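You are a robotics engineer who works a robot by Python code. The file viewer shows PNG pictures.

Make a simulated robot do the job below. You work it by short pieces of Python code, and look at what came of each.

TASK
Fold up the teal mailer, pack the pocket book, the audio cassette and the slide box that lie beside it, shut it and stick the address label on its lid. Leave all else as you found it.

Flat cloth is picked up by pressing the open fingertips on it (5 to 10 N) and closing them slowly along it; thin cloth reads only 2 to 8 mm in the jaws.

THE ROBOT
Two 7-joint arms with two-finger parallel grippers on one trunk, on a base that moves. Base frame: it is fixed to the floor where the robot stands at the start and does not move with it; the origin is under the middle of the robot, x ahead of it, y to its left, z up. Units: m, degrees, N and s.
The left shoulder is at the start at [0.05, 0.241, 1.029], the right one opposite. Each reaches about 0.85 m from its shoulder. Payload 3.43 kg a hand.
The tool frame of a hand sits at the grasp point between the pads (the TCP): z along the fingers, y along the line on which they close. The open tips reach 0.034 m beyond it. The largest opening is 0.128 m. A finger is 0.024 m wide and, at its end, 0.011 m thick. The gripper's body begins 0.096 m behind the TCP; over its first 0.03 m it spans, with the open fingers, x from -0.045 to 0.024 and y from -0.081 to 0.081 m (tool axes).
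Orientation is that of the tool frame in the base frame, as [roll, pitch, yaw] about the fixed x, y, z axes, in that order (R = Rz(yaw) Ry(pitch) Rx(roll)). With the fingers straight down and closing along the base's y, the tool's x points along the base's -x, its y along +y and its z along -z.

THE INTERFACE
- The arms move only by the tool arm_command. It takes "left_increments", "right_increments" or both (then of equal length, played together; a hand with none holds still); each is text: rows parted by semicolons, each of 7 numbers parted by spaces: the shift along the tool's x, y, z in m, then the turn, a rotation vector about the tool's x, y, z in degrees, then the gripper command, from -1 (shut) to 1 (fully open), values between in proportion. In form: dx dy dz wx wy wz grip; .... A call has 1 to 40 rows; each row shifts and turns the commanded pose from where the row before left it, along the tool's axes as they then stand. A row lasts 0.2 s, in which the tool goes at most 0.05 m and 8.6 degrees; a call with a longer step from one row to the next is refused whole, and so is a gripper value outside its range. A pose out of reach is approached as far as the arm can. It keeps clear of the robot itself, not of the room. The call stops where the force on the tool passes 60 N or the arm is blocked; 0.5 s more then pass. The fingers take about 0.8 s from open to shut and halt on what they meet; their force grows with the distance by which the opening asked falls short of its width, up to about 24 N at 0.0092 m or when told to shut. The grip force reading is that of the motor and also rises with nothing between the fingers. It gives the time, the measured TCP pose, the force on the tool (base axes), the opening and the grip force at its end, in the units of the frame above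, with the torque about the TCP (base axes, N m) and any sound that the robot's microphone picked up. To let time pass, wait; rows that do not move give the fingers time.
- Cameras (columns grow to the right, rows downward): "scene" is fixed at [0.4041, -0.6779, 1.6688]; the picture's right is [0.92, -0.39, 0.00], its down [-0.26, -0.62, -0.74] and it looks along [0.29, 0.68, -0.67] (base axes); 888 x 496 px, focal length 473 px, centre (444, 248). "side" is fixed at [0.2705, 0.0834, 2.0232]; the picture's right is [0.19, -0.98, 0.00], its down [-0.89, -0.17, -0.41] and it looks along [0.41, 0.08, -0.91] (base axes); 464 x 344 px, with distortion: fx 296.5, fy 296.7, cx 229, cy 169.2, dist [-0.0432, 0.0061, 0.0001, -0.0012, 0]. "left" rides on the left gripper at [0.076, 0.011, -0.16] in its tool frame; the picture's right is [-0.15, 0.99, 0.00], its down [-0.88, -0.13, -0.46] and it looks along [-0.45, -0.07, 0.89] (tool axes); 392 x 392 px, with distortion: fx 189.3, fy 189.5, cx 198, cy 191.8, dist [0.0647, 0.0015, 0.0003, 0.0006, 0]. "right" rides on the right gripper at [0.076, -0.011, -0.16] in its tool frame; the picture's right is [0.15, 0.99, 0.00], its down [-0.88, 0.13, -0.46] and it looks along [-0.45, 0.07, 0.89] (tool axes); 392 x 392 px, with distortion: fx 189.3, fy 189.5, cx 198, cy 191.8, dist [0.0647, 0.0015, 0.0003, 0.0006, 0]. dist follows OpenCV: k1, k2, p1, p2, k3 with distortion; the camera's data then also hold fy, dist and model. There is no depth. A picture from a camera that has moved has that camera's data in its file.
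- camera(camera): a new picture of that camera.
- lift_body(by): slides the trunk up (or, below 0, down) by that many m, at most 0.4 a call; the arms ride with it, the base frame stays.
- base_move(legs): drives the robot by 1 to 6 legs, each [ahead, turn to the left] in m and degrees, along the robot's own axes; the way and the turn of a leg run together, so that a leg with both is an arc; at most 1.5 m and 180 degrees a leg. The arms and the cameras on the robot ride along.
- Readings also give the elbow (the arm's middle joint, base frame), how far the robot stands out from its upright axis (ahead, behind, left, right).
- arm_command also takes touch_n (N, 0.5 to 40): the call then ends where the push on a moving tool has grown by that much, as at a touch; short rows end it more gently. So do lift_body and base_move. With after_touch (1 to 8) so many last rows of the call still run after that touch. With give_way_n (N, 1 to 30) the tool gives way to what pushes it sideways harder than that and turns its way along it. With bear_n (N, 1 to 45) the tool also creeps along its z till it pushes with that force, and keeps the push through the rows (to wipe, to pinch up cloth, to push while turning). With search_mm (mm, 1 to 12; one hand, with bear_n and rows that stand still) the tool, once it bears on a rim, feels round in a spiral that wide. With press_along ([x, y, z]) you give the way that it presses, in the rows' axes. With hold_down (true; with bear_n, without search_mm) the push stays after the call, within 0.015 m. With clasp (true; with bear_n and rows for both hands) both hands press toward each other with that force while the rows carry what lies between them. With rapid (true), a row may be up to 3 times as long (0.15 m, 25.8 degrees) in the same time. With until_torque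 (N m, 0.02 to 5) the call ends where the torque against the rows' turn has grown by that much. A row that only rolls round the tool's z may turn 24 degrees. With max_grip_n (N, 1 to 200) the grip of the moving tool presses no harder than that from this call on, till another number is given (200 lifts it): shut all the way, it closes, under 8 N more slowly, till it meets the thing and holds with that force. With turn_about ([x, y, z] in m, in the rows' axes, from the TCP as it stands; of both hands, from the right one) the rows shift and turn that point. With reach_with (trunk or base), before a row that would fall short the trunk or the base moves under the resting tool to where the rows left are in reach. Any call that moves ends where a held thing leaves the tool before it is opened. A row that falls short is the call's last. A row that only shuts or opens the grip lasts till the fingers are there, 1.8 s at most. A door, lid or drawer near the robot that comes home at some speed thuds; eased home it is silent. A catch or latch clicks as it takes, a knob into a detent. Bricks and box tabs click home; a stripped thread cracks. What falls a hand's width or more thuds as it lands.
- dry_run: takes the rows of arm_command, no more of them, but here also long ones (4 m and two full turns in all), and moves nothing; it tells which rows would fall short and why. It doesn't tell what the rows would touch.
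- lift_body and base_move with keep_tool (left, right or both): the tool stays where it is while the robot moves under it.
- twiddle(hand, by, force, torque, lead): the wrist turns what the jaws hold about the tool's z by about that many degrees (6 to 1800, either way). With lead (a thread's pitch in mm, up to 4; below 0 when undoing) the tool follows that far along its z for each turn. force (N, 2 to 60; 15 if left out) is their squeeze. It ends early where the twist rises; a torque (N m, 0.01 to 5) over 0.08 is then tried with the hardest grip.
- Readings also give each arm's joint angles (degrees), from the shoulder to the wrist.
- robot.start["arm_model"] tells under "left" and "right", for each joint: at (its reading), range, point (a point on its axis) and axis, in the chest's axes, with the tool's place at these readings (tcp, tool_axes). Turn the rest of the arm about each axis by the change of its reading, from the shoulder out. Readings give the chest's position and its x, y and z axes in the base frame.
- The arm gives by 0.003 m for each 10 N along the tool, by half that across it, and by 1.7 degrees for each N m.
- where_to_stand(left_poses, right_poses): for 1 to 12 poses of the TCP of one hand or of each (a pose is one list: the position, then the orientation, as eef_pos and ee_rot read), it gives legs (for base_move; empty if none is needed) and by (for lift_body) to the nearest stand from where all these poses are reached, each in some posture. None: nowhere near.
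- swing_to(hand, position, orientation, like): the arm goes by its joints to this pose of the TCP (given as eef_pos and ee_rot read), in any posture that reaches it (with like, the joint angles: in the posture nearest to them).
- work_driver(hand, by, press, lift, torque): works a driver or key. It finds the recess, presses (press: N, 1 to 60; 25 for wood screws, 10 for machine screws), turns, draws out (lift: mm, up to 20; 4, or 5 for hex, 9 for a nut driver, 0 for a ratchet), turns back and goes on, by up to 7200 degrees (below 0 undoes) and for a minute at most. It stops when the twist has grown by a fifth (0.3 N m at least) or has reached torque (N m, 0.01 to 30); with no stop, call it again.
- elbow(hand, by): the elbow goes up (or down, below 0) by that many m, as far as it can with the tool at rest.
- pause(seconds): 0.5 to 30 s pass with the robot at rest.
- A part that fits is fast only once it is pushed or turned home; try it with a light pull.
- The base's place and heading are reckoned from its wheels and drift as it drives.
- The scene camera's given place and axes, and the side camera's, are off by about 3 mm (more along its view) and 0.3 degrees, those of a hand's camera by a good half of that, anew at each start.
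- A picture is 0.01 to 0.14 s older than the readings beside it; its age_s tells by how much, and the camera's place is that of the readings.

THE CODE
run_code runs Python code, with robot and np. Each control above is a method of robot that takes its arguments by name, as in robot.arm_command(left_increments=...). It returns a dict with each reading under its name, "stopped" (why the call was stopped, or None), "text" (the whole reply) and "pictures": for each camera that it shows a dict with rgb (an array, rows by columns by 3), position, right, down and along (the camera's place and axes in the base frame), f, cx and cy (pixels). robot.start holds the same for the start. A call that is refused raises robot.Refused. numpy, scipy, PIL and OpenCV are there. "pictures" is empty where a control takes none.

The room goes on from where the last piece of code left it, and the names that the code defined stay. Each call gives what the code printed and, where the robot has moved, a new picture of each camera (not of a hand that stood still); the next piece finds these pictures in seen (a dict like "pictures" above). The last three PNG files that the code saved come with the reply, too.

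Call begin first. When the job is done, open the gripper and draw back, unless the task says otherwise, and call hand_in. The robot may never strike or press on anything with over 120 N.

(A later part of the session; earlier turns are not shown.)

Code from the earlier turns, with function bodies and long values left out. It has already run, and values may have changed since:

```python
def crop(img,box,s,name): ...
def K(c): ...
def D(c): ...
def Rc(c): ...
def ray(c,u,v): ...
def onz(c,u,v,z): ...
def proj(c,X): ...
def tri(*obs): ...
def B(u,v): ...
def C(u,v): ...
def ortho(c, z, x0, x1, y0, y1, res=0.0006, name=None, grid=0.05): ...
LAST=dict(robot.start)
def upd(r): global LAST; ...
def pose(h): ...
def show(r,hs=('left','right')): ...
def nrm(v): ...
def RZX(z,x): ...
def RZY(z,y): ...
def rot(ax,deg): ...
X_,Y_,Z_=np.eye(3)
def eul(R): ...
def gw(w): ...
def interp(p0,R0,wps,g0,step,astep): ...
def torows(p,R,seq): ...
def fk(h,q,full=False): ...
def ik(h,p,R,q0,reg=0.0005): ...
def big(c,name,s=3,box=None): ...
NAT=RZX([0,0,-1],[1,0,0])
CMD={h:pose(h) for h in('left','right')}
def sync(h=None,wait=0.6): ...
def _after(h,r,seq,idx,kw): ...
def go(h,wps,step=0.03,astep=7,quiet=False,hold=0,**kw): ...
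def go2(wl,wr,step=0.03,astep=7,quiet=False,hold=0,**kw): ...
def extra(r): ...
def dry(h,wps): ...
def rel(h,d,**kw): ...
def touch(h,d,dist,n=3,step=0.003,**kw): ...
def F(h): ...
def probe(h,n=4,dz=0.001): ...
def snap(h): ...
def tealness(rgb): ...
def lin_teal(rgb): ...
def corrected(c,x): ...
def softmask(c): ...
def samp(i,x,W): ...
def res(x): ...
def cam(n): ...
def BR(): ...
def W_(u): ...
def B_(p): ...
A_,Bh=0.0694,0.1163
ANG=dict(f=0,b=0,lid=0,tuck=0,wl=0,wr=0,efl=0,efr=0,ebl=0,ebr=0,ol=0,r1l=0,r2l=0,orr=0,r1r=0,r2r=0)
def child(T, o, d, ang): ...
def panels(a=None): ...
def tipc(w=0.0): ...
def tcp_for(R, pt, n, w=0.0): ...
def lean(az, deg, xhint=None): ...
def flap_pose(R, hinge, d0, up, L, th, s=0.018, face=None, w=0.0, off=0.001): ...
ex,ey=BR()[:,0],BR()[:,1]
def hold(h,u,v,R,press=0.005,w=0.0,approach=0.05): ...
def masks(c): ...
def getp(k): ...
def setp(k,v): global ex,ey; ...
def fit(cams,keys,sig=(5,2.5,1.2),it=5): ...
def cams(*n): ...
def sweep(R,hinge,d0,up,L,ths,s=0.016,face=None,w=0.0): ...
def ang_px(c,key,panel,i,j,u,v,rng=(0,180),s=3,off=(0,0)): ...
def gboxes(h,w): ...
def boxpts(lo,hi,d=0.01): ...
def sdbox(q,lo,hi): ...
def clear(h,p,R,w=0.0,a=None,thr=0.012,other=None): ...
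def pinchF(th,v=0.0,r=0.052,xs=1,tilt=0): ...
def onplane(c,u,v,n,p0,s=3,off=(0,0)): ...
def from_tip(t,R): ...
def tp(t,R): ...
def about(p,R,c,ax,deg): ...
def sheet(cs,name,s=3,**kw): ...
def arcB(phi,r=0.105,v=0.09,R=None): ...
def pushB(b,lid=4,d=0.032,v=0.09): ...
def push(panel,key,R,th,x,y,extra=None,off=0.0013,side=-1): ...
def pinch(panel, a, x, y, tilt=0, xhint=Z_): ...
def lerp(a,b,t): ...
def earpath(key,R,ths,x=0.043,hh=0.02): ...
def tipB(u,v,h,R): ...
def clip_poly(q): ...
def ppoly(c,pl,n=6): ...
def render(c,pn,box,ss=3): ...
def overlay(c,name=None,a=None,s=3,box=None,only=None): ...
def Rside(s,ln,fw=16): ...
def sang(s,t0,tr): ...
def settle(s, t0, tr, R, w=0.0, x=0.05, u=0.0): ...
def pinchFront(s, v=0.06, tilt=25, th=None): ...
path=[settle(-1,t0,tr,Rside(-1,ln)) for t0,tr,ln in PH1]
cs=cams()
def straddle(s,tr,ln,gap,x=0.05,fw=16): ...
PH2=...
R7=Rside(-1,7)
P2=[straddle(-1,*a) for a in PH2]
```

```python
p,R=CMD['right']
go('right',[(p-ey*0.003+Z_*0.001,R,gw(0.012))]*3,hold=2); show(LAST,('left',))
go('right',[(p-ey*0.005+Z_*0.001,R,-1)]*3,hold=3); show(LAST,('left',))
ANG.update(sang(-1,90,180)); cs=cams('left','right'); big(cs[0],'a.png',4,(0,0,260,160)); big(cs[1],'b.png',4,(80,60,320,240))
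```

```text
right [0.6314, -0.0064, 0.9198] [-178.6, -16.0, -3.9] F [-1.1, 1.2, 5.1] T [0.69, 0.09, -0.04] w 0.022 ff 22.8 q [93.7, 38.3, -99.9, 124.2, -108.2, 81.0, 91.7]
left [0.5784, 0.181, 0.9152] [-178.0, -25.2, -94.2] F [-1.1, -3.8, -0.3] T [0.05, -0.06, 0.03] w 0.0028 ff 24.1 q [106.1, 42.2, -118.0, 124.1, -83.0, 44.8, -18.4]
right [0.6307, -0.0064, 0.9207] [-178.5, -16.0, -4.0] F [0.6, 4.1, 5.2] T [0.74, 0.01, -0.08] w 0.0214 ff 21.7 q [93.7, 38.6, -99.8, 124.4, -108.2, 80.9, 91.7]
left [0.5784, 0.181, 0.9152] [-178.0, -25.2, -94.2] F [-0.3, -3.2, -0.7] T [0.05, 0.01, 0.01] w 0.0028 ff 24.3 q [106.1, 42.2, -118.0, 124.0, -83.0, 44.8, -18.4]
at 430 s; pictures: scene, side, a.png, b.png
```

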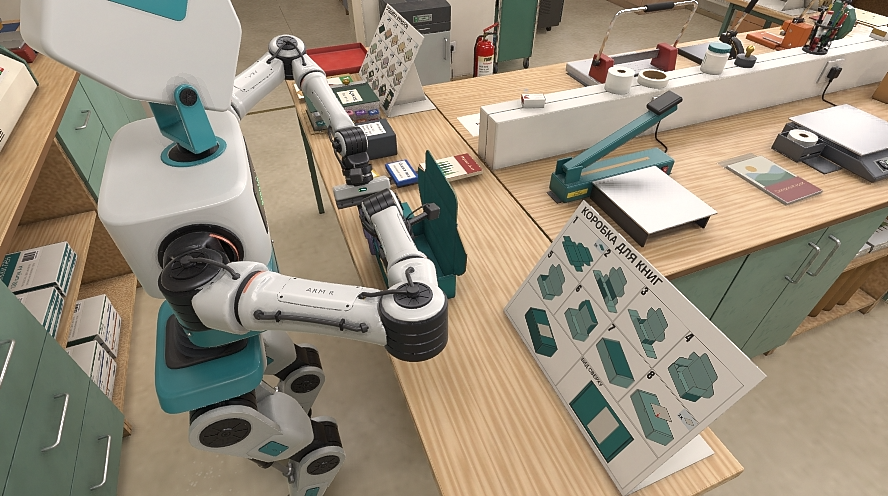

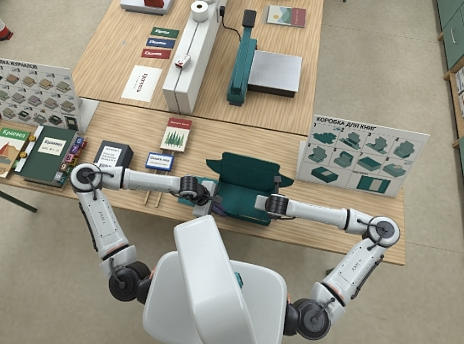

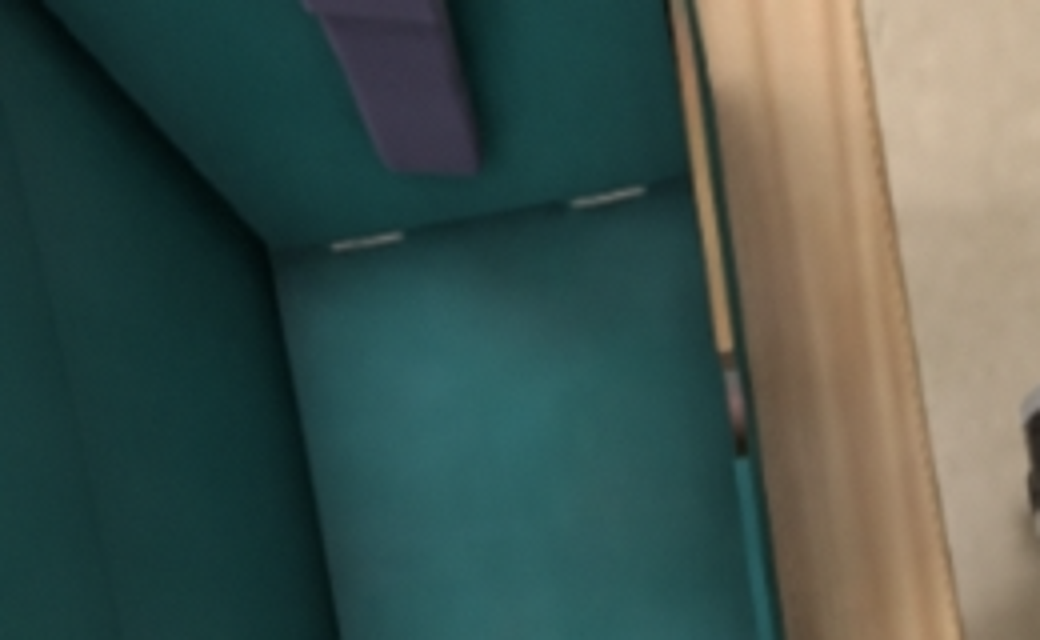

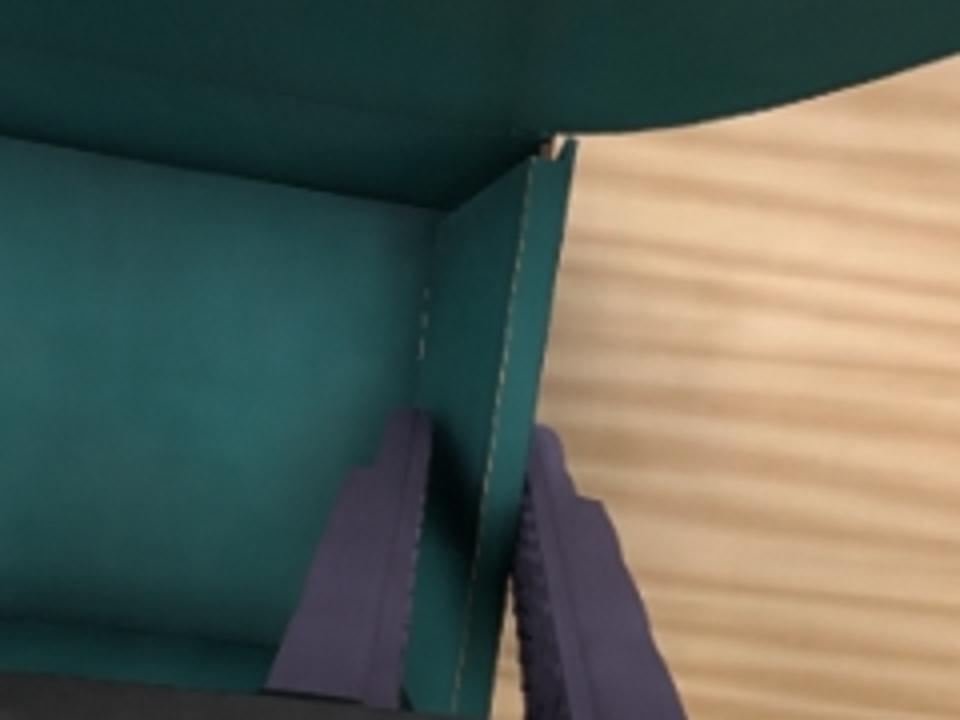

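```python
p,R=CMD['right']; p=p+Z_*0.002+ey*0.001
go('right',[(p,R,-1)],hold=3)
piv=p+R[:,2]*0.034-ey*0.010
for d in(3,6):
    go('right',[about(p,R,piv,ex,d)],astep=1.5,hold=3); show(LAST,('left',))
    if LAST['right_gripper_width']<0.013: break
cs=cams('left','right'); big(cs[0],'a.png',4,(0,0,260,160)); big(cs[1],'b.png',4,(80,60,320,240))
```

```text
right [0.6314, -0.0067, 0.9216] [-178.7, -16.0, -3.8] F [-0.4, 2.4, 2.5] T [0.69, -0.03, -0.07] w 0.0213 ff 21.6 q [93.8, 38.4, -99.8, 124.3, -108.0, 81.2, 91.7]
right [0.6302, -0.0104, 0.921] [-176.5, -16.1, -4.5] F [0.8, 2.6, 1.3] T [0.21, -0.09, -0.06] w 0.017 ff 17.7 q [93.2, 40.9, -99.3, 125.4, -108.5, 79.2, 90.8]
left [0.5788, 0.1815, 0.9152] [-178.0, -25.0, -94.2] F [0.0, -2.1, -0.6] T [0.03, 0.0, -0.03] w 0.0028 ff 24.1 q [106.1, 42.3, -118.0, 124.0, -82.9, 44.8, -18.6]
right [0.6308, -0.0134, 0.9221] [-173.6, -16.1, -4.9] F [0.8, -0.4, 2.7] T [0.12, -0.02, -0.04] w 0.0135 ff 24.0 q [92.4, 44.0, -98.7, 126.5, -108.8, 76.5, 89.3]
left [0.5796, 0.1803, 0.9149] [-178.0, -25.0, -94.3] F [-0.2, -1.3, 0.1] T [0.0, 0.0, -0.08] w 0.0028 ff 24.0 q [106.1, 42.4, -118.0, 124.0, -82.8, 44.8, -18.8]
at 434 s; pictures: scene, right, side, a.png, b.png
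```

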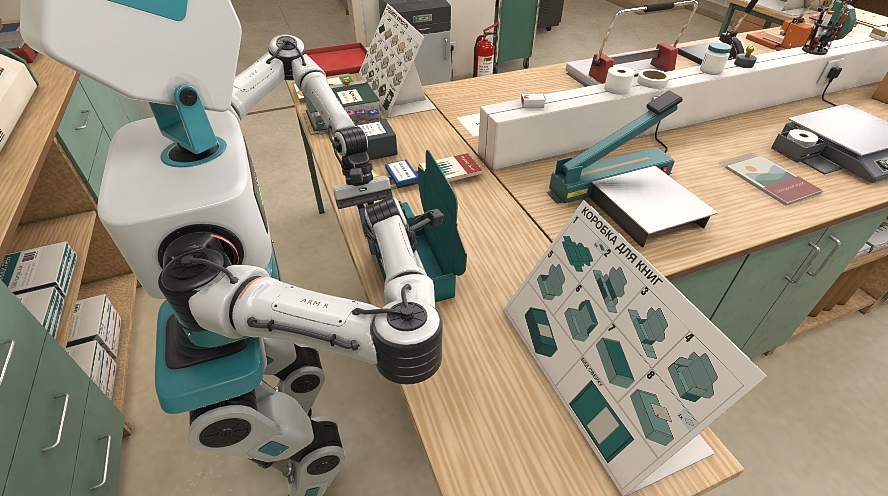

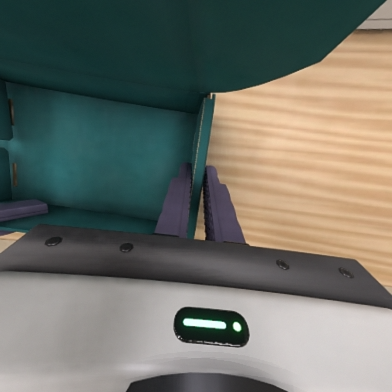

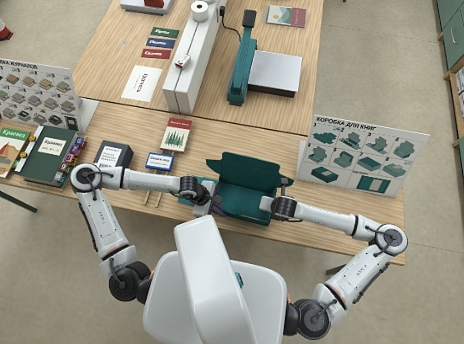

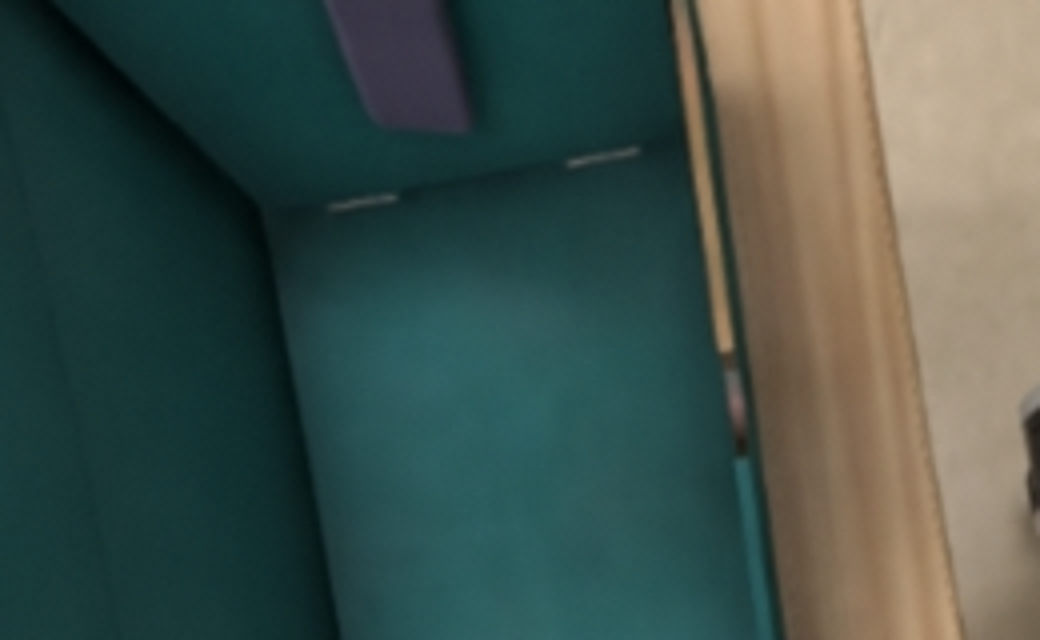

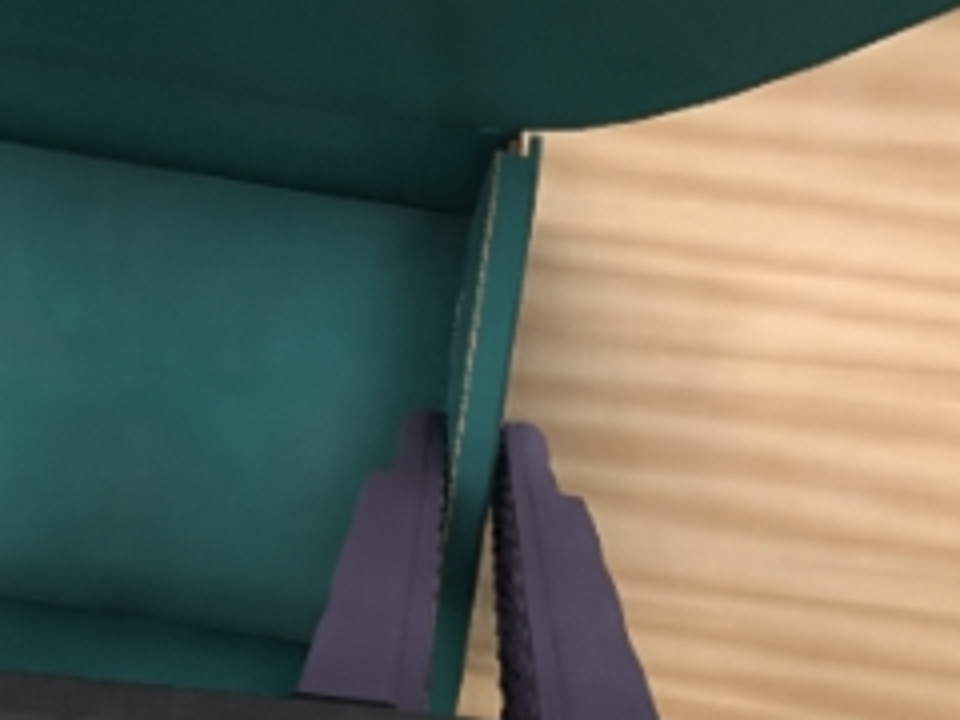

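```python
p,R=CMD['right']; piv=p+R[:,2]*0.034-ey*0.0067
for d in(-2,-4,-6):
    q,Q=about(p,R,piv,ex,d); go('right',[(q+Z_*0.0004*(-d)-ey*0.0003*(-d),Q)],astep=1.0,hold=3); show(LAST,('left',))
cs=cams('left','right'); big(cs[0],'a.png',4,(0,0,260,160)); big(cs[1],'b.png',4,(80,60,320,240))
```

```text
right [0.6299, -0.0118, 0.9222] [-175.4, -16.0, -4.6] F [0.4, 1.3, 0.3] T [0.28, -0.04, -0.06] w 0.0132 ff 24.2 q [92.8, 42.5, -98.8, 126.1, -108.5, 78.2, 90.0]
left [0.5795, 0.1801, 0.9149] [-178.0, -25.0, -94.4] F [-1.7, -1.9, 0.3] T [-0.03, 0.02, -0.17] w 0.0028 ff 23.9 q [106.1, 42.3, -118.0, 124.0, -82.8, 44.8, -18.9]
right [0.6313, -0.0127, 0.923] [-177.3, -15.9, -4.1] F [-0.3, 2.6, 1.1] T [0.32, 0.0, -0.06] w 0.0129 ff 24.1 q [93.3, 40.7, -99.0, 125.1, -107.9, 80.0, 90.4]
left [0.5799, 0.1799, 0.9149] [-177.9, -25.2, -94.2] F [-0.3, -2.3, 0.3] T [-0.01, 0.0, -0.05] w 0.0028 ff 24.2 q [106.1, 42.3, -118.0, 124.0, -82.9, 44.8, -18.7]
right [0.6309, -0.0117, 0.923] [-179.8, -16.0, -3.5] F [0.4, -0.3, 0.3] T [0.2, -0.11, 0.04] w 0.0091 ff 24.3 q [93.8, 38.4, -99.4, 124.3, -107.7, 82.4, 91.2]
left [0.5798, 0.1806, 0.915] [-177.9, -25.2, -94.2] F [0.4, 0.7, 1.2] T [-0.07, 0.0, -0.01] w 0.0028 ff 23.9 q [106.1, 42.5, -118.0, 124.1, -82.9, 44.8, -18.8]
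at 438 s; pictures: scene, right, side, a.png, b.png
```

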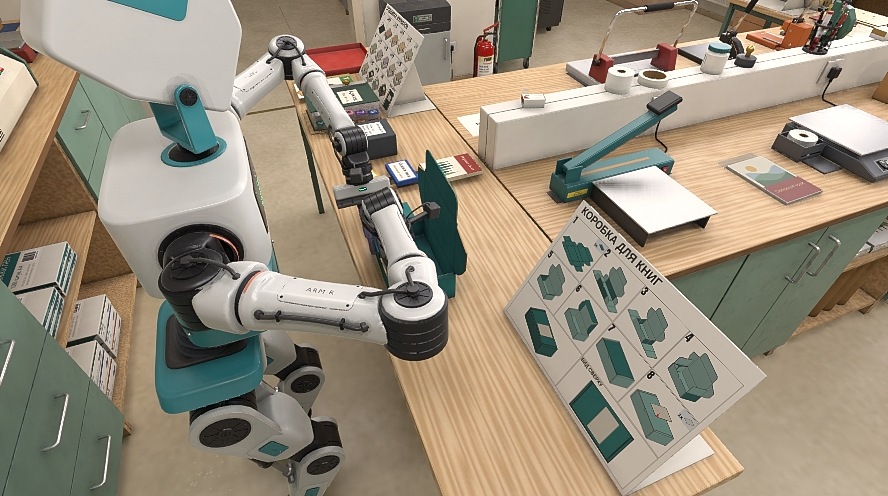

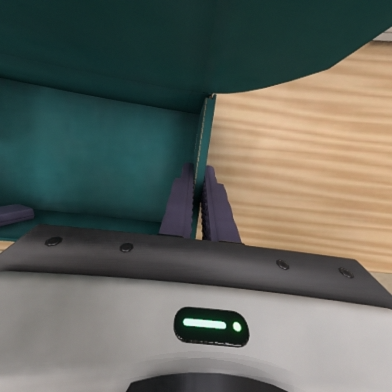

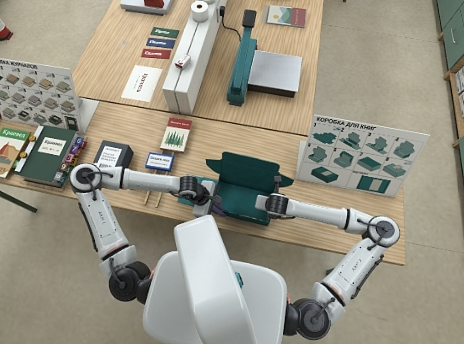

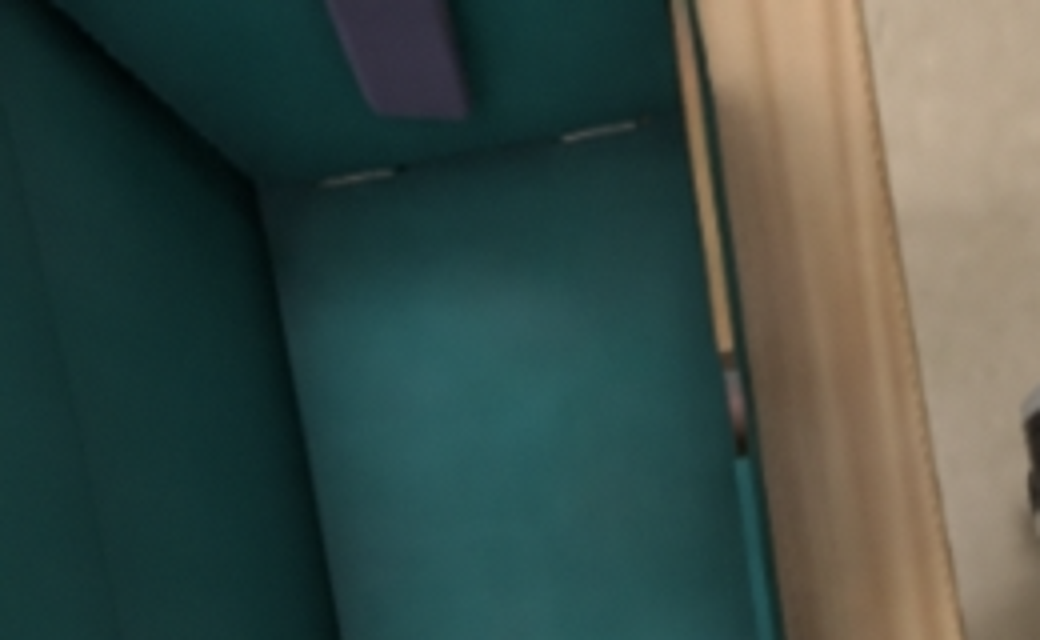

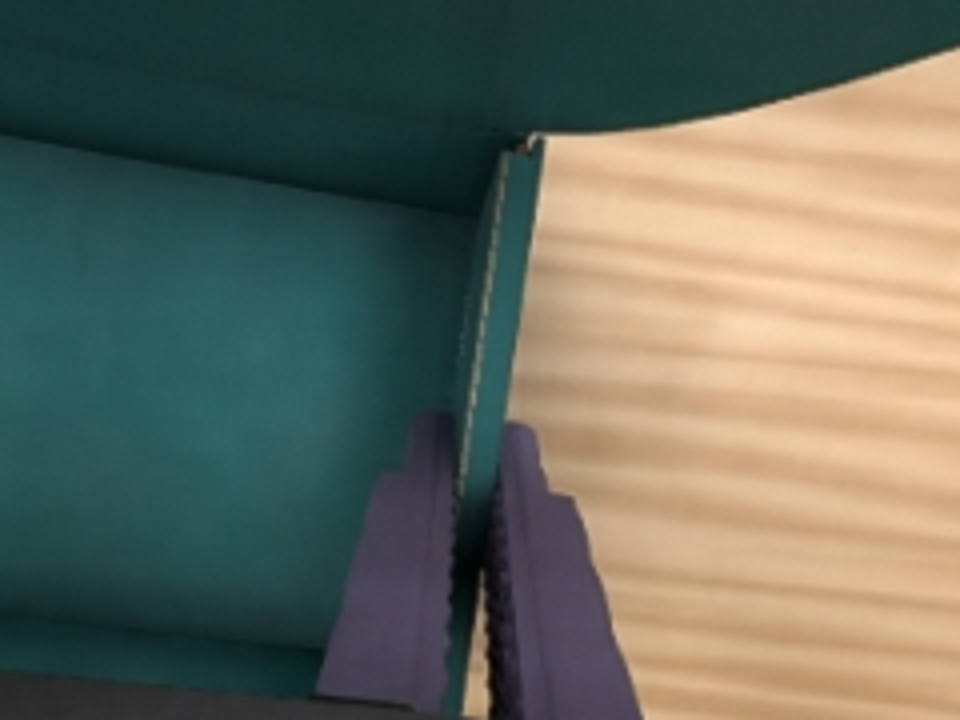

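```python
p,R=CMD['right']; piv=p+R[:,2]*0.034
q,Q=about(p,R,piv,ex,-2); r=go('right',[(q-ey*0.001,Q)],astep=1.0,hold=4); print(r['text']); print([k for k in r if k not in robot.start])
cs=cams('left','right'); big(cs[0],'a.png',7,(40,10,200,70))
```

```text
right [0.63, -0.0118, 0.9234] [178.9, -16.1, -2.9] F [0.1, 0.7, 1.6] T [0.56, -0.07, 0.0] w 0.0088 ff 24.4 q [94.0, 37.6, -99.7, 124.1, -107.6, 83.5, 91.4]
time: 438.8
left_eef_pos: [0.5795, 0.1798, 0.915]
left_ee_rot: [-177.9, -25.2, -94.3]
left_force: [-0.6, -2.8, -0.5]
left_mean force: [0.02, -1.16, 0.17]
left_torque: [-0.12, 0.03, -0.13]
left_gripper_width: 0.0028
left_finger_force: 23.5
left_joint angles: [106.1, 42.4, -118.0, 124.0, -82.9, 44.7, -18.8]
left_elbow: [0.5074, 0.5522, 1.2324]
right_eef_pos: [0.63, -0.0118, 0.9234]
right_ee_rot: [178.9, -16.1, -2.9]
right_force: [0.1, 0.7, 1.6]
right_mean force: [0.36, 1.74, 1.98]
right_torque: [0.56, -0.07, 0.0]
right_gripper_width: 0.0088
right_finger_force: 24.4
right_joint angles: [94.0, 37.6, -99.7, 124.1, -107.6, 83.5, 91.4]
right_elbow: [0.5284, -0.2993, 1.1927]
right joints allow a turn about the tool's z of: [80.0, -270.0]
trunk travel left (down, up): [-0.347, 0.054]
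robot x, y, heading: [0.219, 0.116, -0.3]
stands out: [0.459, 0.28, 0.506, 0.477]
chest position: [0.2189, 0.1161, 1.176]
chest axes: [[1.0, -0.0013, 0.0003], [0.0013, 1.0, 0.0001], [-0.0003, -0.0001, 1.0]]
['left_mean force', 'right_mean force', "right joints allow a turn about the tool's z of"]
at 439 s; pictures: scene, side, a.png
```

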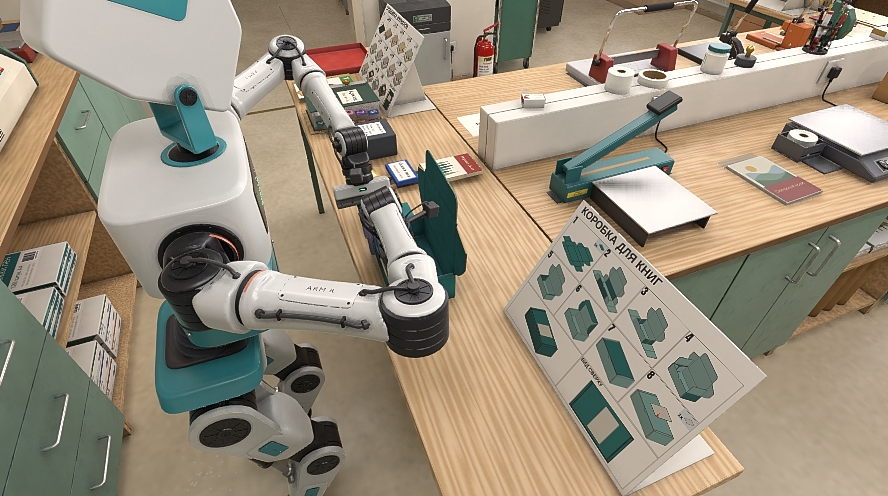

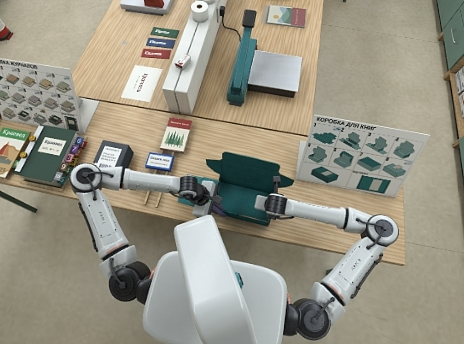

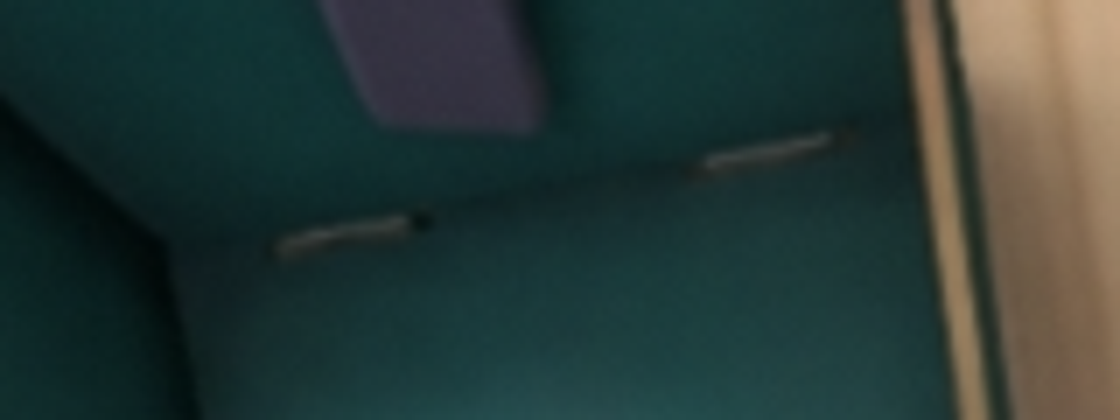

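```python
R0=Rside(-1,0); p,R=CMD['right']
go('right',[(p+ey*0.0005,R0)],astep=1,hold=1,quiet=True)
r=go('right',[(None,None,gw(0.012))],hold=4); 
r=go('right',[(None,None,gw(0.04))],hold=4)
cs=cams('left','right'); big(cs[0],'a.png',7,(40,10,200,70)); big(cs[1],'b.png',4,(80,60,320,240))
```

```text
right [0.6314, -0.0109, 0.9213] [179.9, -16.1, -3.2] F [0.4, 1.0, 0.2] T [0.02, 0.02, 0.03] w 0.0116 ff 0.1 q [93.7, 38.4, -99.4, 124.3, -107.9, 82.6, 91.2]
right [0.6314, -0.0109, 0.9213] [179.9, -16.2, -3.2] F [0.1, 0.3, -0.2] T [0.0, -0.02, -0.05] w 0.0398 ff 0.0 q [93.7, 38.4, -99.4, 124.3, -107.9, 82.6, 91.2]
at 443 s; pictures: scene, right, side, a.png, b.png
```

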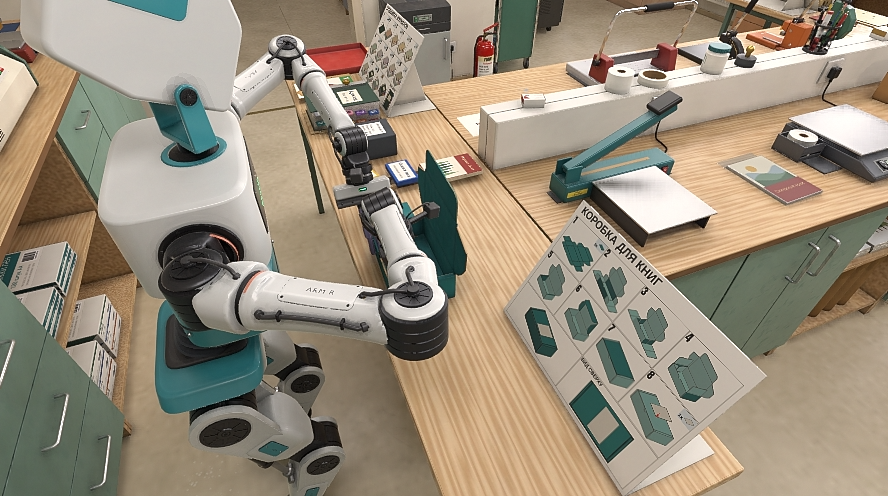

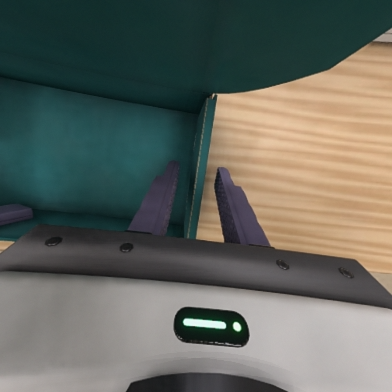

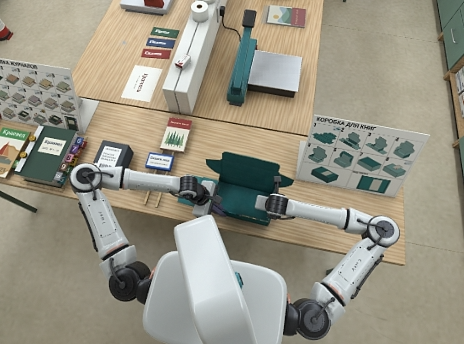

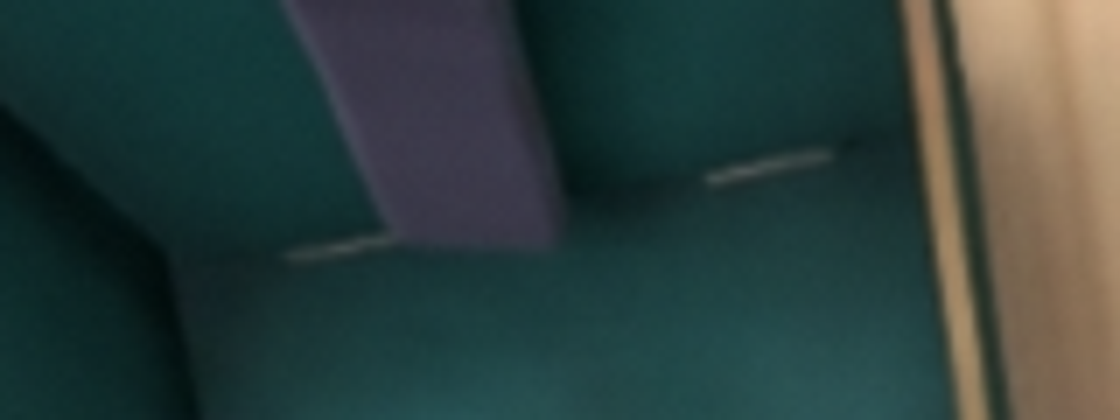

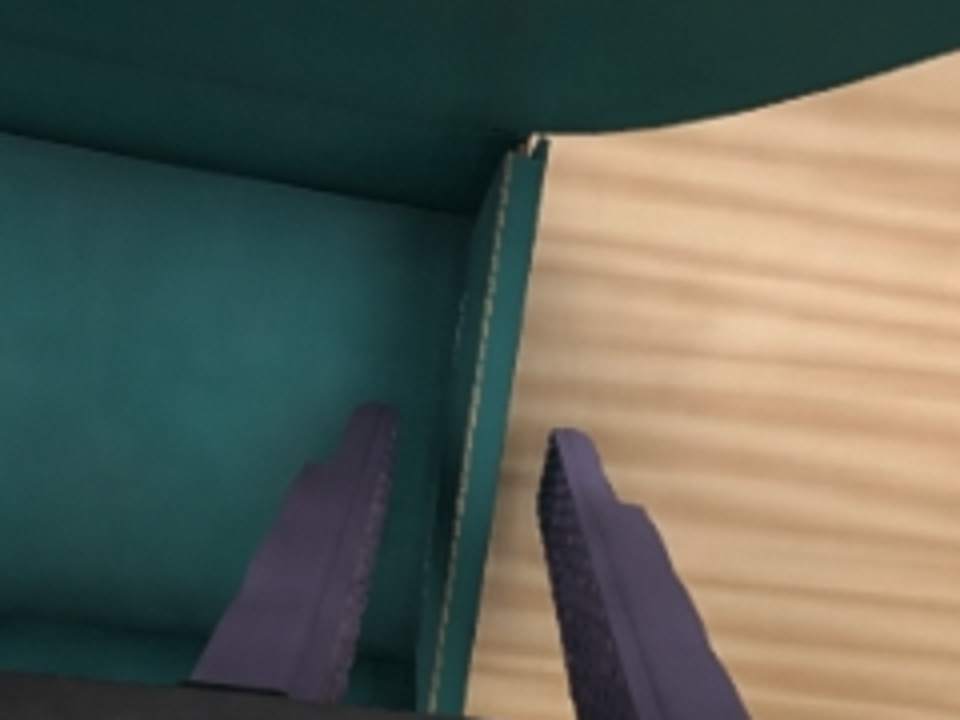

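```python
p,R=CMD['right']; vc=B_(p+R[:,2]*0.034); print(vc)
go('right',[(p-R[:,2]*0.068,R)],quiet=True,step=0.02); go('right',[(None,None,-1)],hold=3,quiet=True)
Rp=Rside(-1,0,12)
go('right',[tipB(0.003,-0.109,0.084,Rp)],hold=2)
for i in range(8):
    rel('right',[0,0,-0.002],quiet=True,hold=2); print(round(B_(pose('right')[0]+pose('right')[1][:,2]*0.034)[2],4),LAST['right_mean force'])
    if LAST['right_mean force'][2]>14: break
c=cam('left'); big(c,'a.png',7,(40,10,200,70))
rel('right',[0,0,0.03],quiet=True,step=0.01,hold=1)
c=cam('left'); big(c,'b.png',7,(40,10,200,70))
```

```text
[ 0.     -0.1139  0.0299]
right [0.6355, -0.006, 0.976] [179.9, -12.1, -3.3] F [0.2, 0.5, -0.3] T [0.0, 0.02, -0.02] w 0.0 ff 18.7 q [99.0, 37.2, -94.0, 119.7, -95.2, 86.9, 85.8]
0.0807 [0.11, -0.15, -0.06]
0.0773 [0.43, 0.16, -0.19]
0.0763 [0.18, -0.4, -0.08]
0.0756 [0.32, 0.08, 0.7]
0.0753 [-1.66, -0.85, 3.95]
0.0746 [-1.52, -2.32, 8.49]
0.0744 [-1.91, -2.82, 11.07]
0.0743 [-1.53, -2.68, 14.7]
at 453 s; pictures: scene, right, side, a.png, b.png
```

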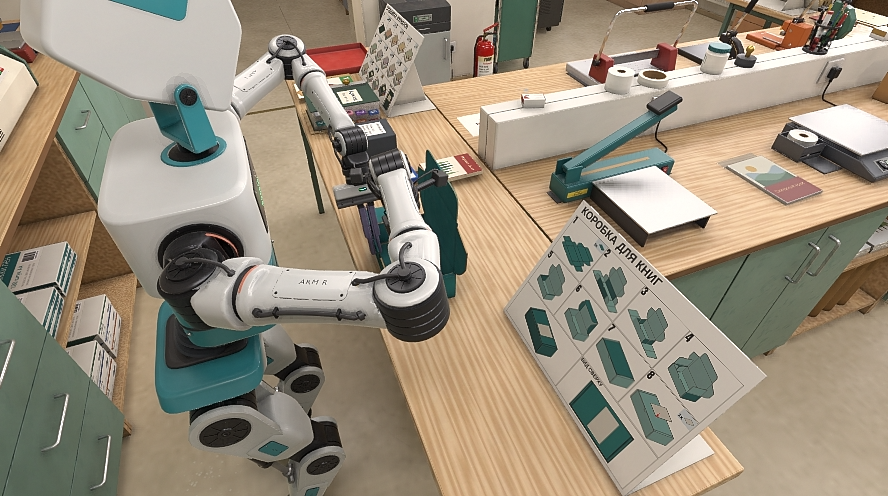

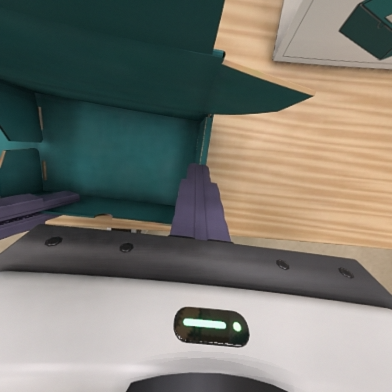

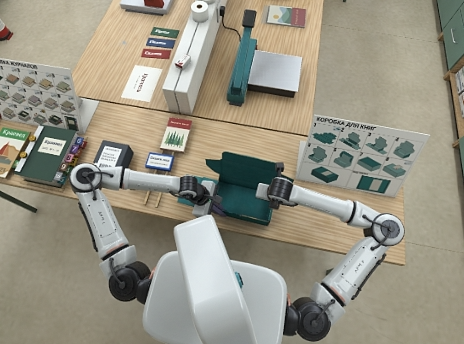

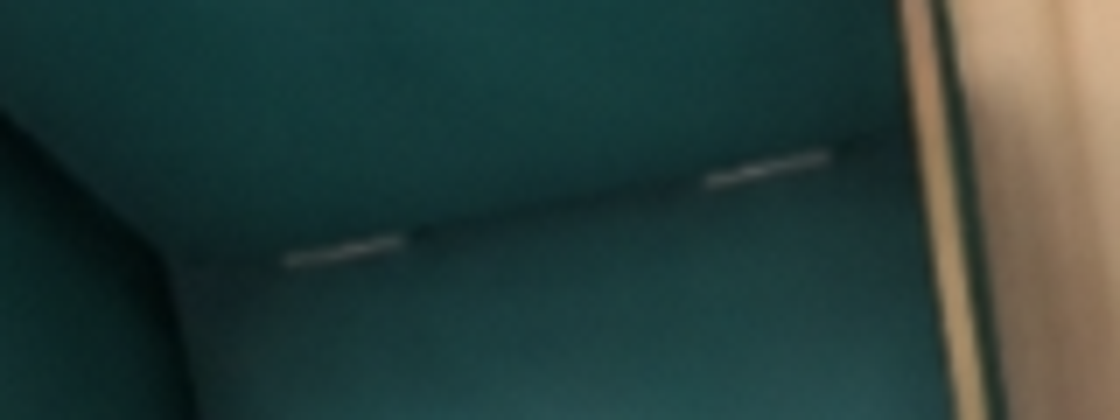

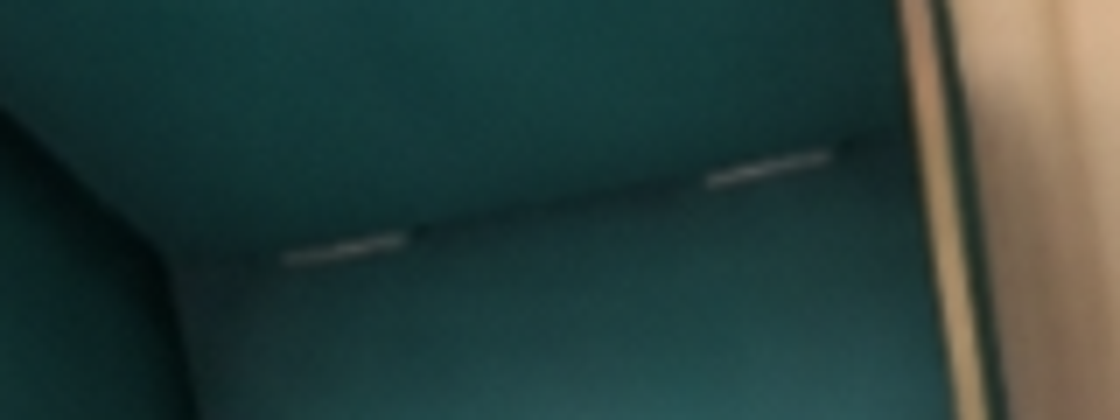

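```python
Rk=rot(ex,-12)@Rside(-1,0,16)
w_=tipB(-0.005,-0.075,0.082,Rk); print(clear('right',*w_,0.0,thr=0.015,other=(*pose('left'),0)))
for uv in((345,250),(770,168)): print(B_(onplane(c,*uv,Z_,W_([0,0,0.002]),s=7,off=(40,10))))
for uv in((345,235),(770,152)): print(B_(onplane(c,*uv,Z_,W_([0,0,0.002]),s=7,off=(40,10))))
Rk=Rside(-1,0,16); w_=tipB(-0.008,-0.045,0.04,Rk); print(clear('right',*w_,0.0,thr=0.02,other=(*pose('left'),0)))
```

```text
['otherhand/body:-1']
[ 0.0377 -0.1079  0.002 ]
[-0.036 -0.108  0.002]
[ 0.0372 -0.1102  0.002 ]
[-0.0364 -0.1104  0.002 ]
['otherhand/body:11']
at 453 s; pictures: none, as the robot has not moved
```

```python
ANG.update(sang(-1,90,178))
go('right',[tipB(-0.02,-0.16,0.13,Rside(-1,10,16))],quiet=True)
go('left',[(None,None,gw(0.03))],hold=3,quiet=True); p,R=CMD['left']
go('left',[(p-R[:,2]*0.08,R),([0.60,0.30,1.03],lean(100,20,[0,-1,1]))],quiet=True,hold=2)
cs=cams(); fit(cs,['x','y','yaw','b','f'],sig=(2,1.2)); sheet(cs,'a.png')
pR,RR=pinchFront(-1,th=89.5)
wr=[(pR-RR[:,2]*0.085+[-0.005,0,0.01],rot(Z_,-45)@RR,gw(0.03)),(pR-RR[:,2]*0.07,RR)]
for w in wr+[(pR,RR)]: print(clear('right',w[0],w[1],0.03,thr=0.012))
r=dry('right',wr+[(pR,RR)])
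```

```text
fit {'x': (646.9, 0.1), 'y': (102.6, 0.1), 'yaw': (-3.6, 0.0), 'b': (88.8, 0.1), 'f': (88.0, 0.3)} res 3477
[]
[]
['r1r/fin1:10', 'r2r/fin1:10']
DRY right 5 every row is in reach
at 457 s; pictures: scene, right, left, side, a.png
```

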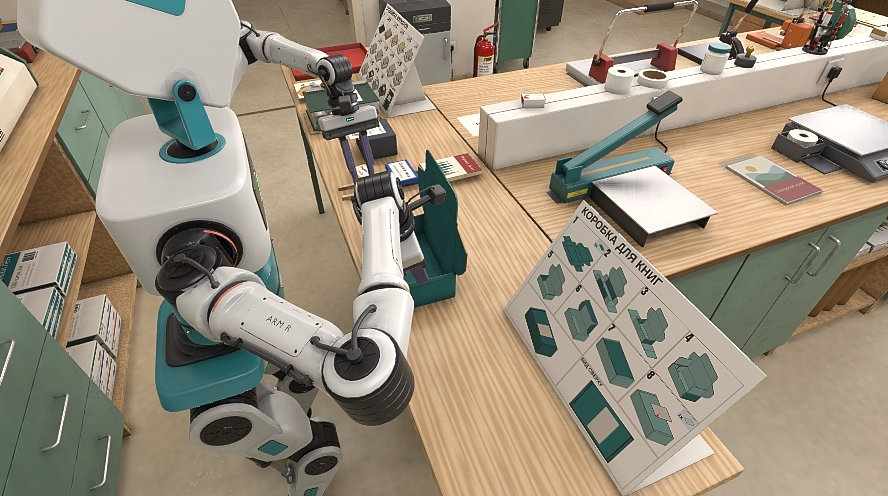

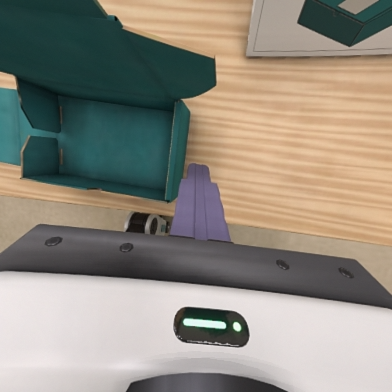

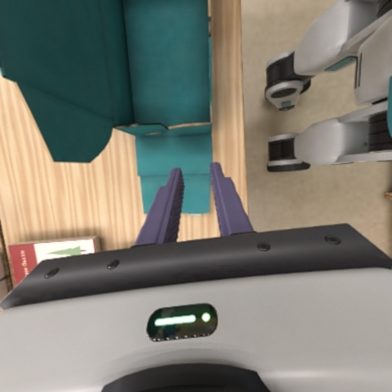

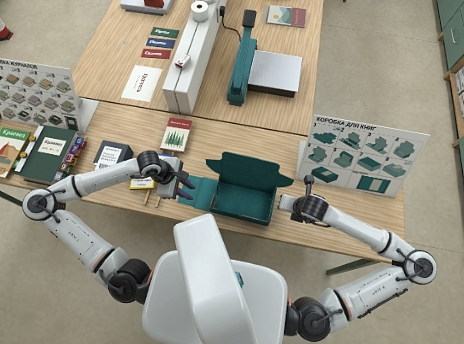

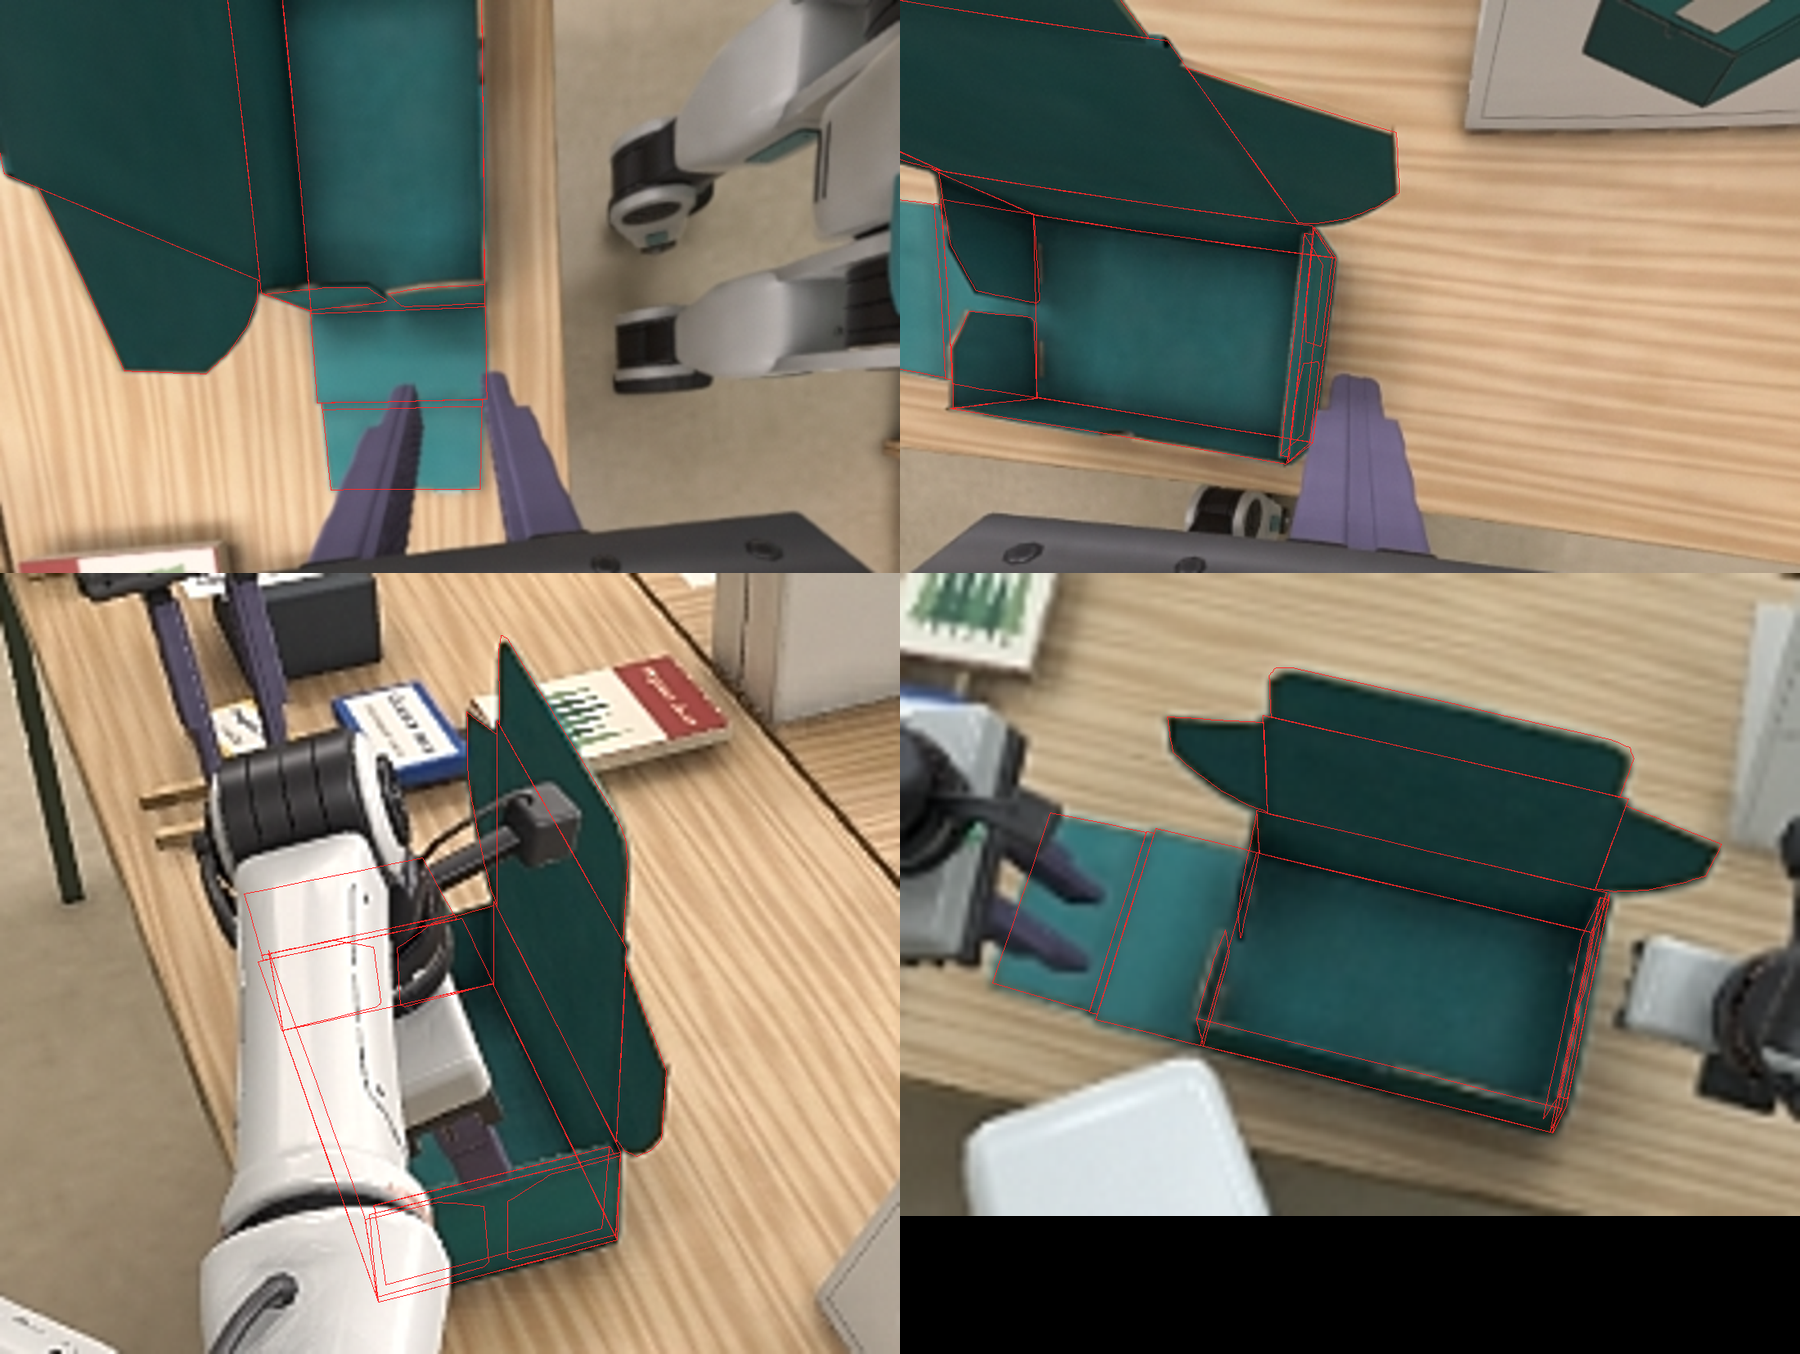

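```python
pR,RR=pinchFront(-1,v=0.057,th=88.5)
go('right',wr,quiet=True,hold=1); go('right',[(pR,RR)],step=0.015,quiet=True,hold=2); go('right',[(pR,RR,-1)],hold=4)
setp('x',648);setp('y',20);setp('yaw',0.0)
pR,RR=pinchFront(-1,v=0.057,th=88.5)
go('right',[(pR+[0,0,0.001],RR)],step=0.008,astep=1,hold=2)
IV=[]
for p,R in[([0.63,0.47,1.0],NAT),([0.78,0.47,1.0],rot(Y_,-20)@NAT),([0.66,0.66,1.03],NAT)]:
    go('left',[(p,R,1)],quiet=True,hold=3); IV.append(cam('left'))
for c,n in zip(IV,'abc'): big(c,n+'.png',3,(0,0,392,240))
```

```text
right [0.5732, 0.036, 0.9121] [178.2, -25.0, 87.4] F [0.5, 0.0, 0.3] T [-0.01, -0.03, 0.06] w 0.0028 ff 24.0 q [82.6, 50.4, -94.5, 127.8, -97.4, 59.8, -9.8]
right [0.5786, -0.0511, 0.9136] [178.1, -25.1, 91.0] F [-1.1, 0.2, 0.2] T [-0.08, 0.0, 0.04] w 0.0028 ff 24.5 q [85.1, 66.2, -96.0, 126.5, -85.6, 60.4, -33.8]
at 474 s; pictures: scene, right, left, side, a.png, b.png, c.png
```

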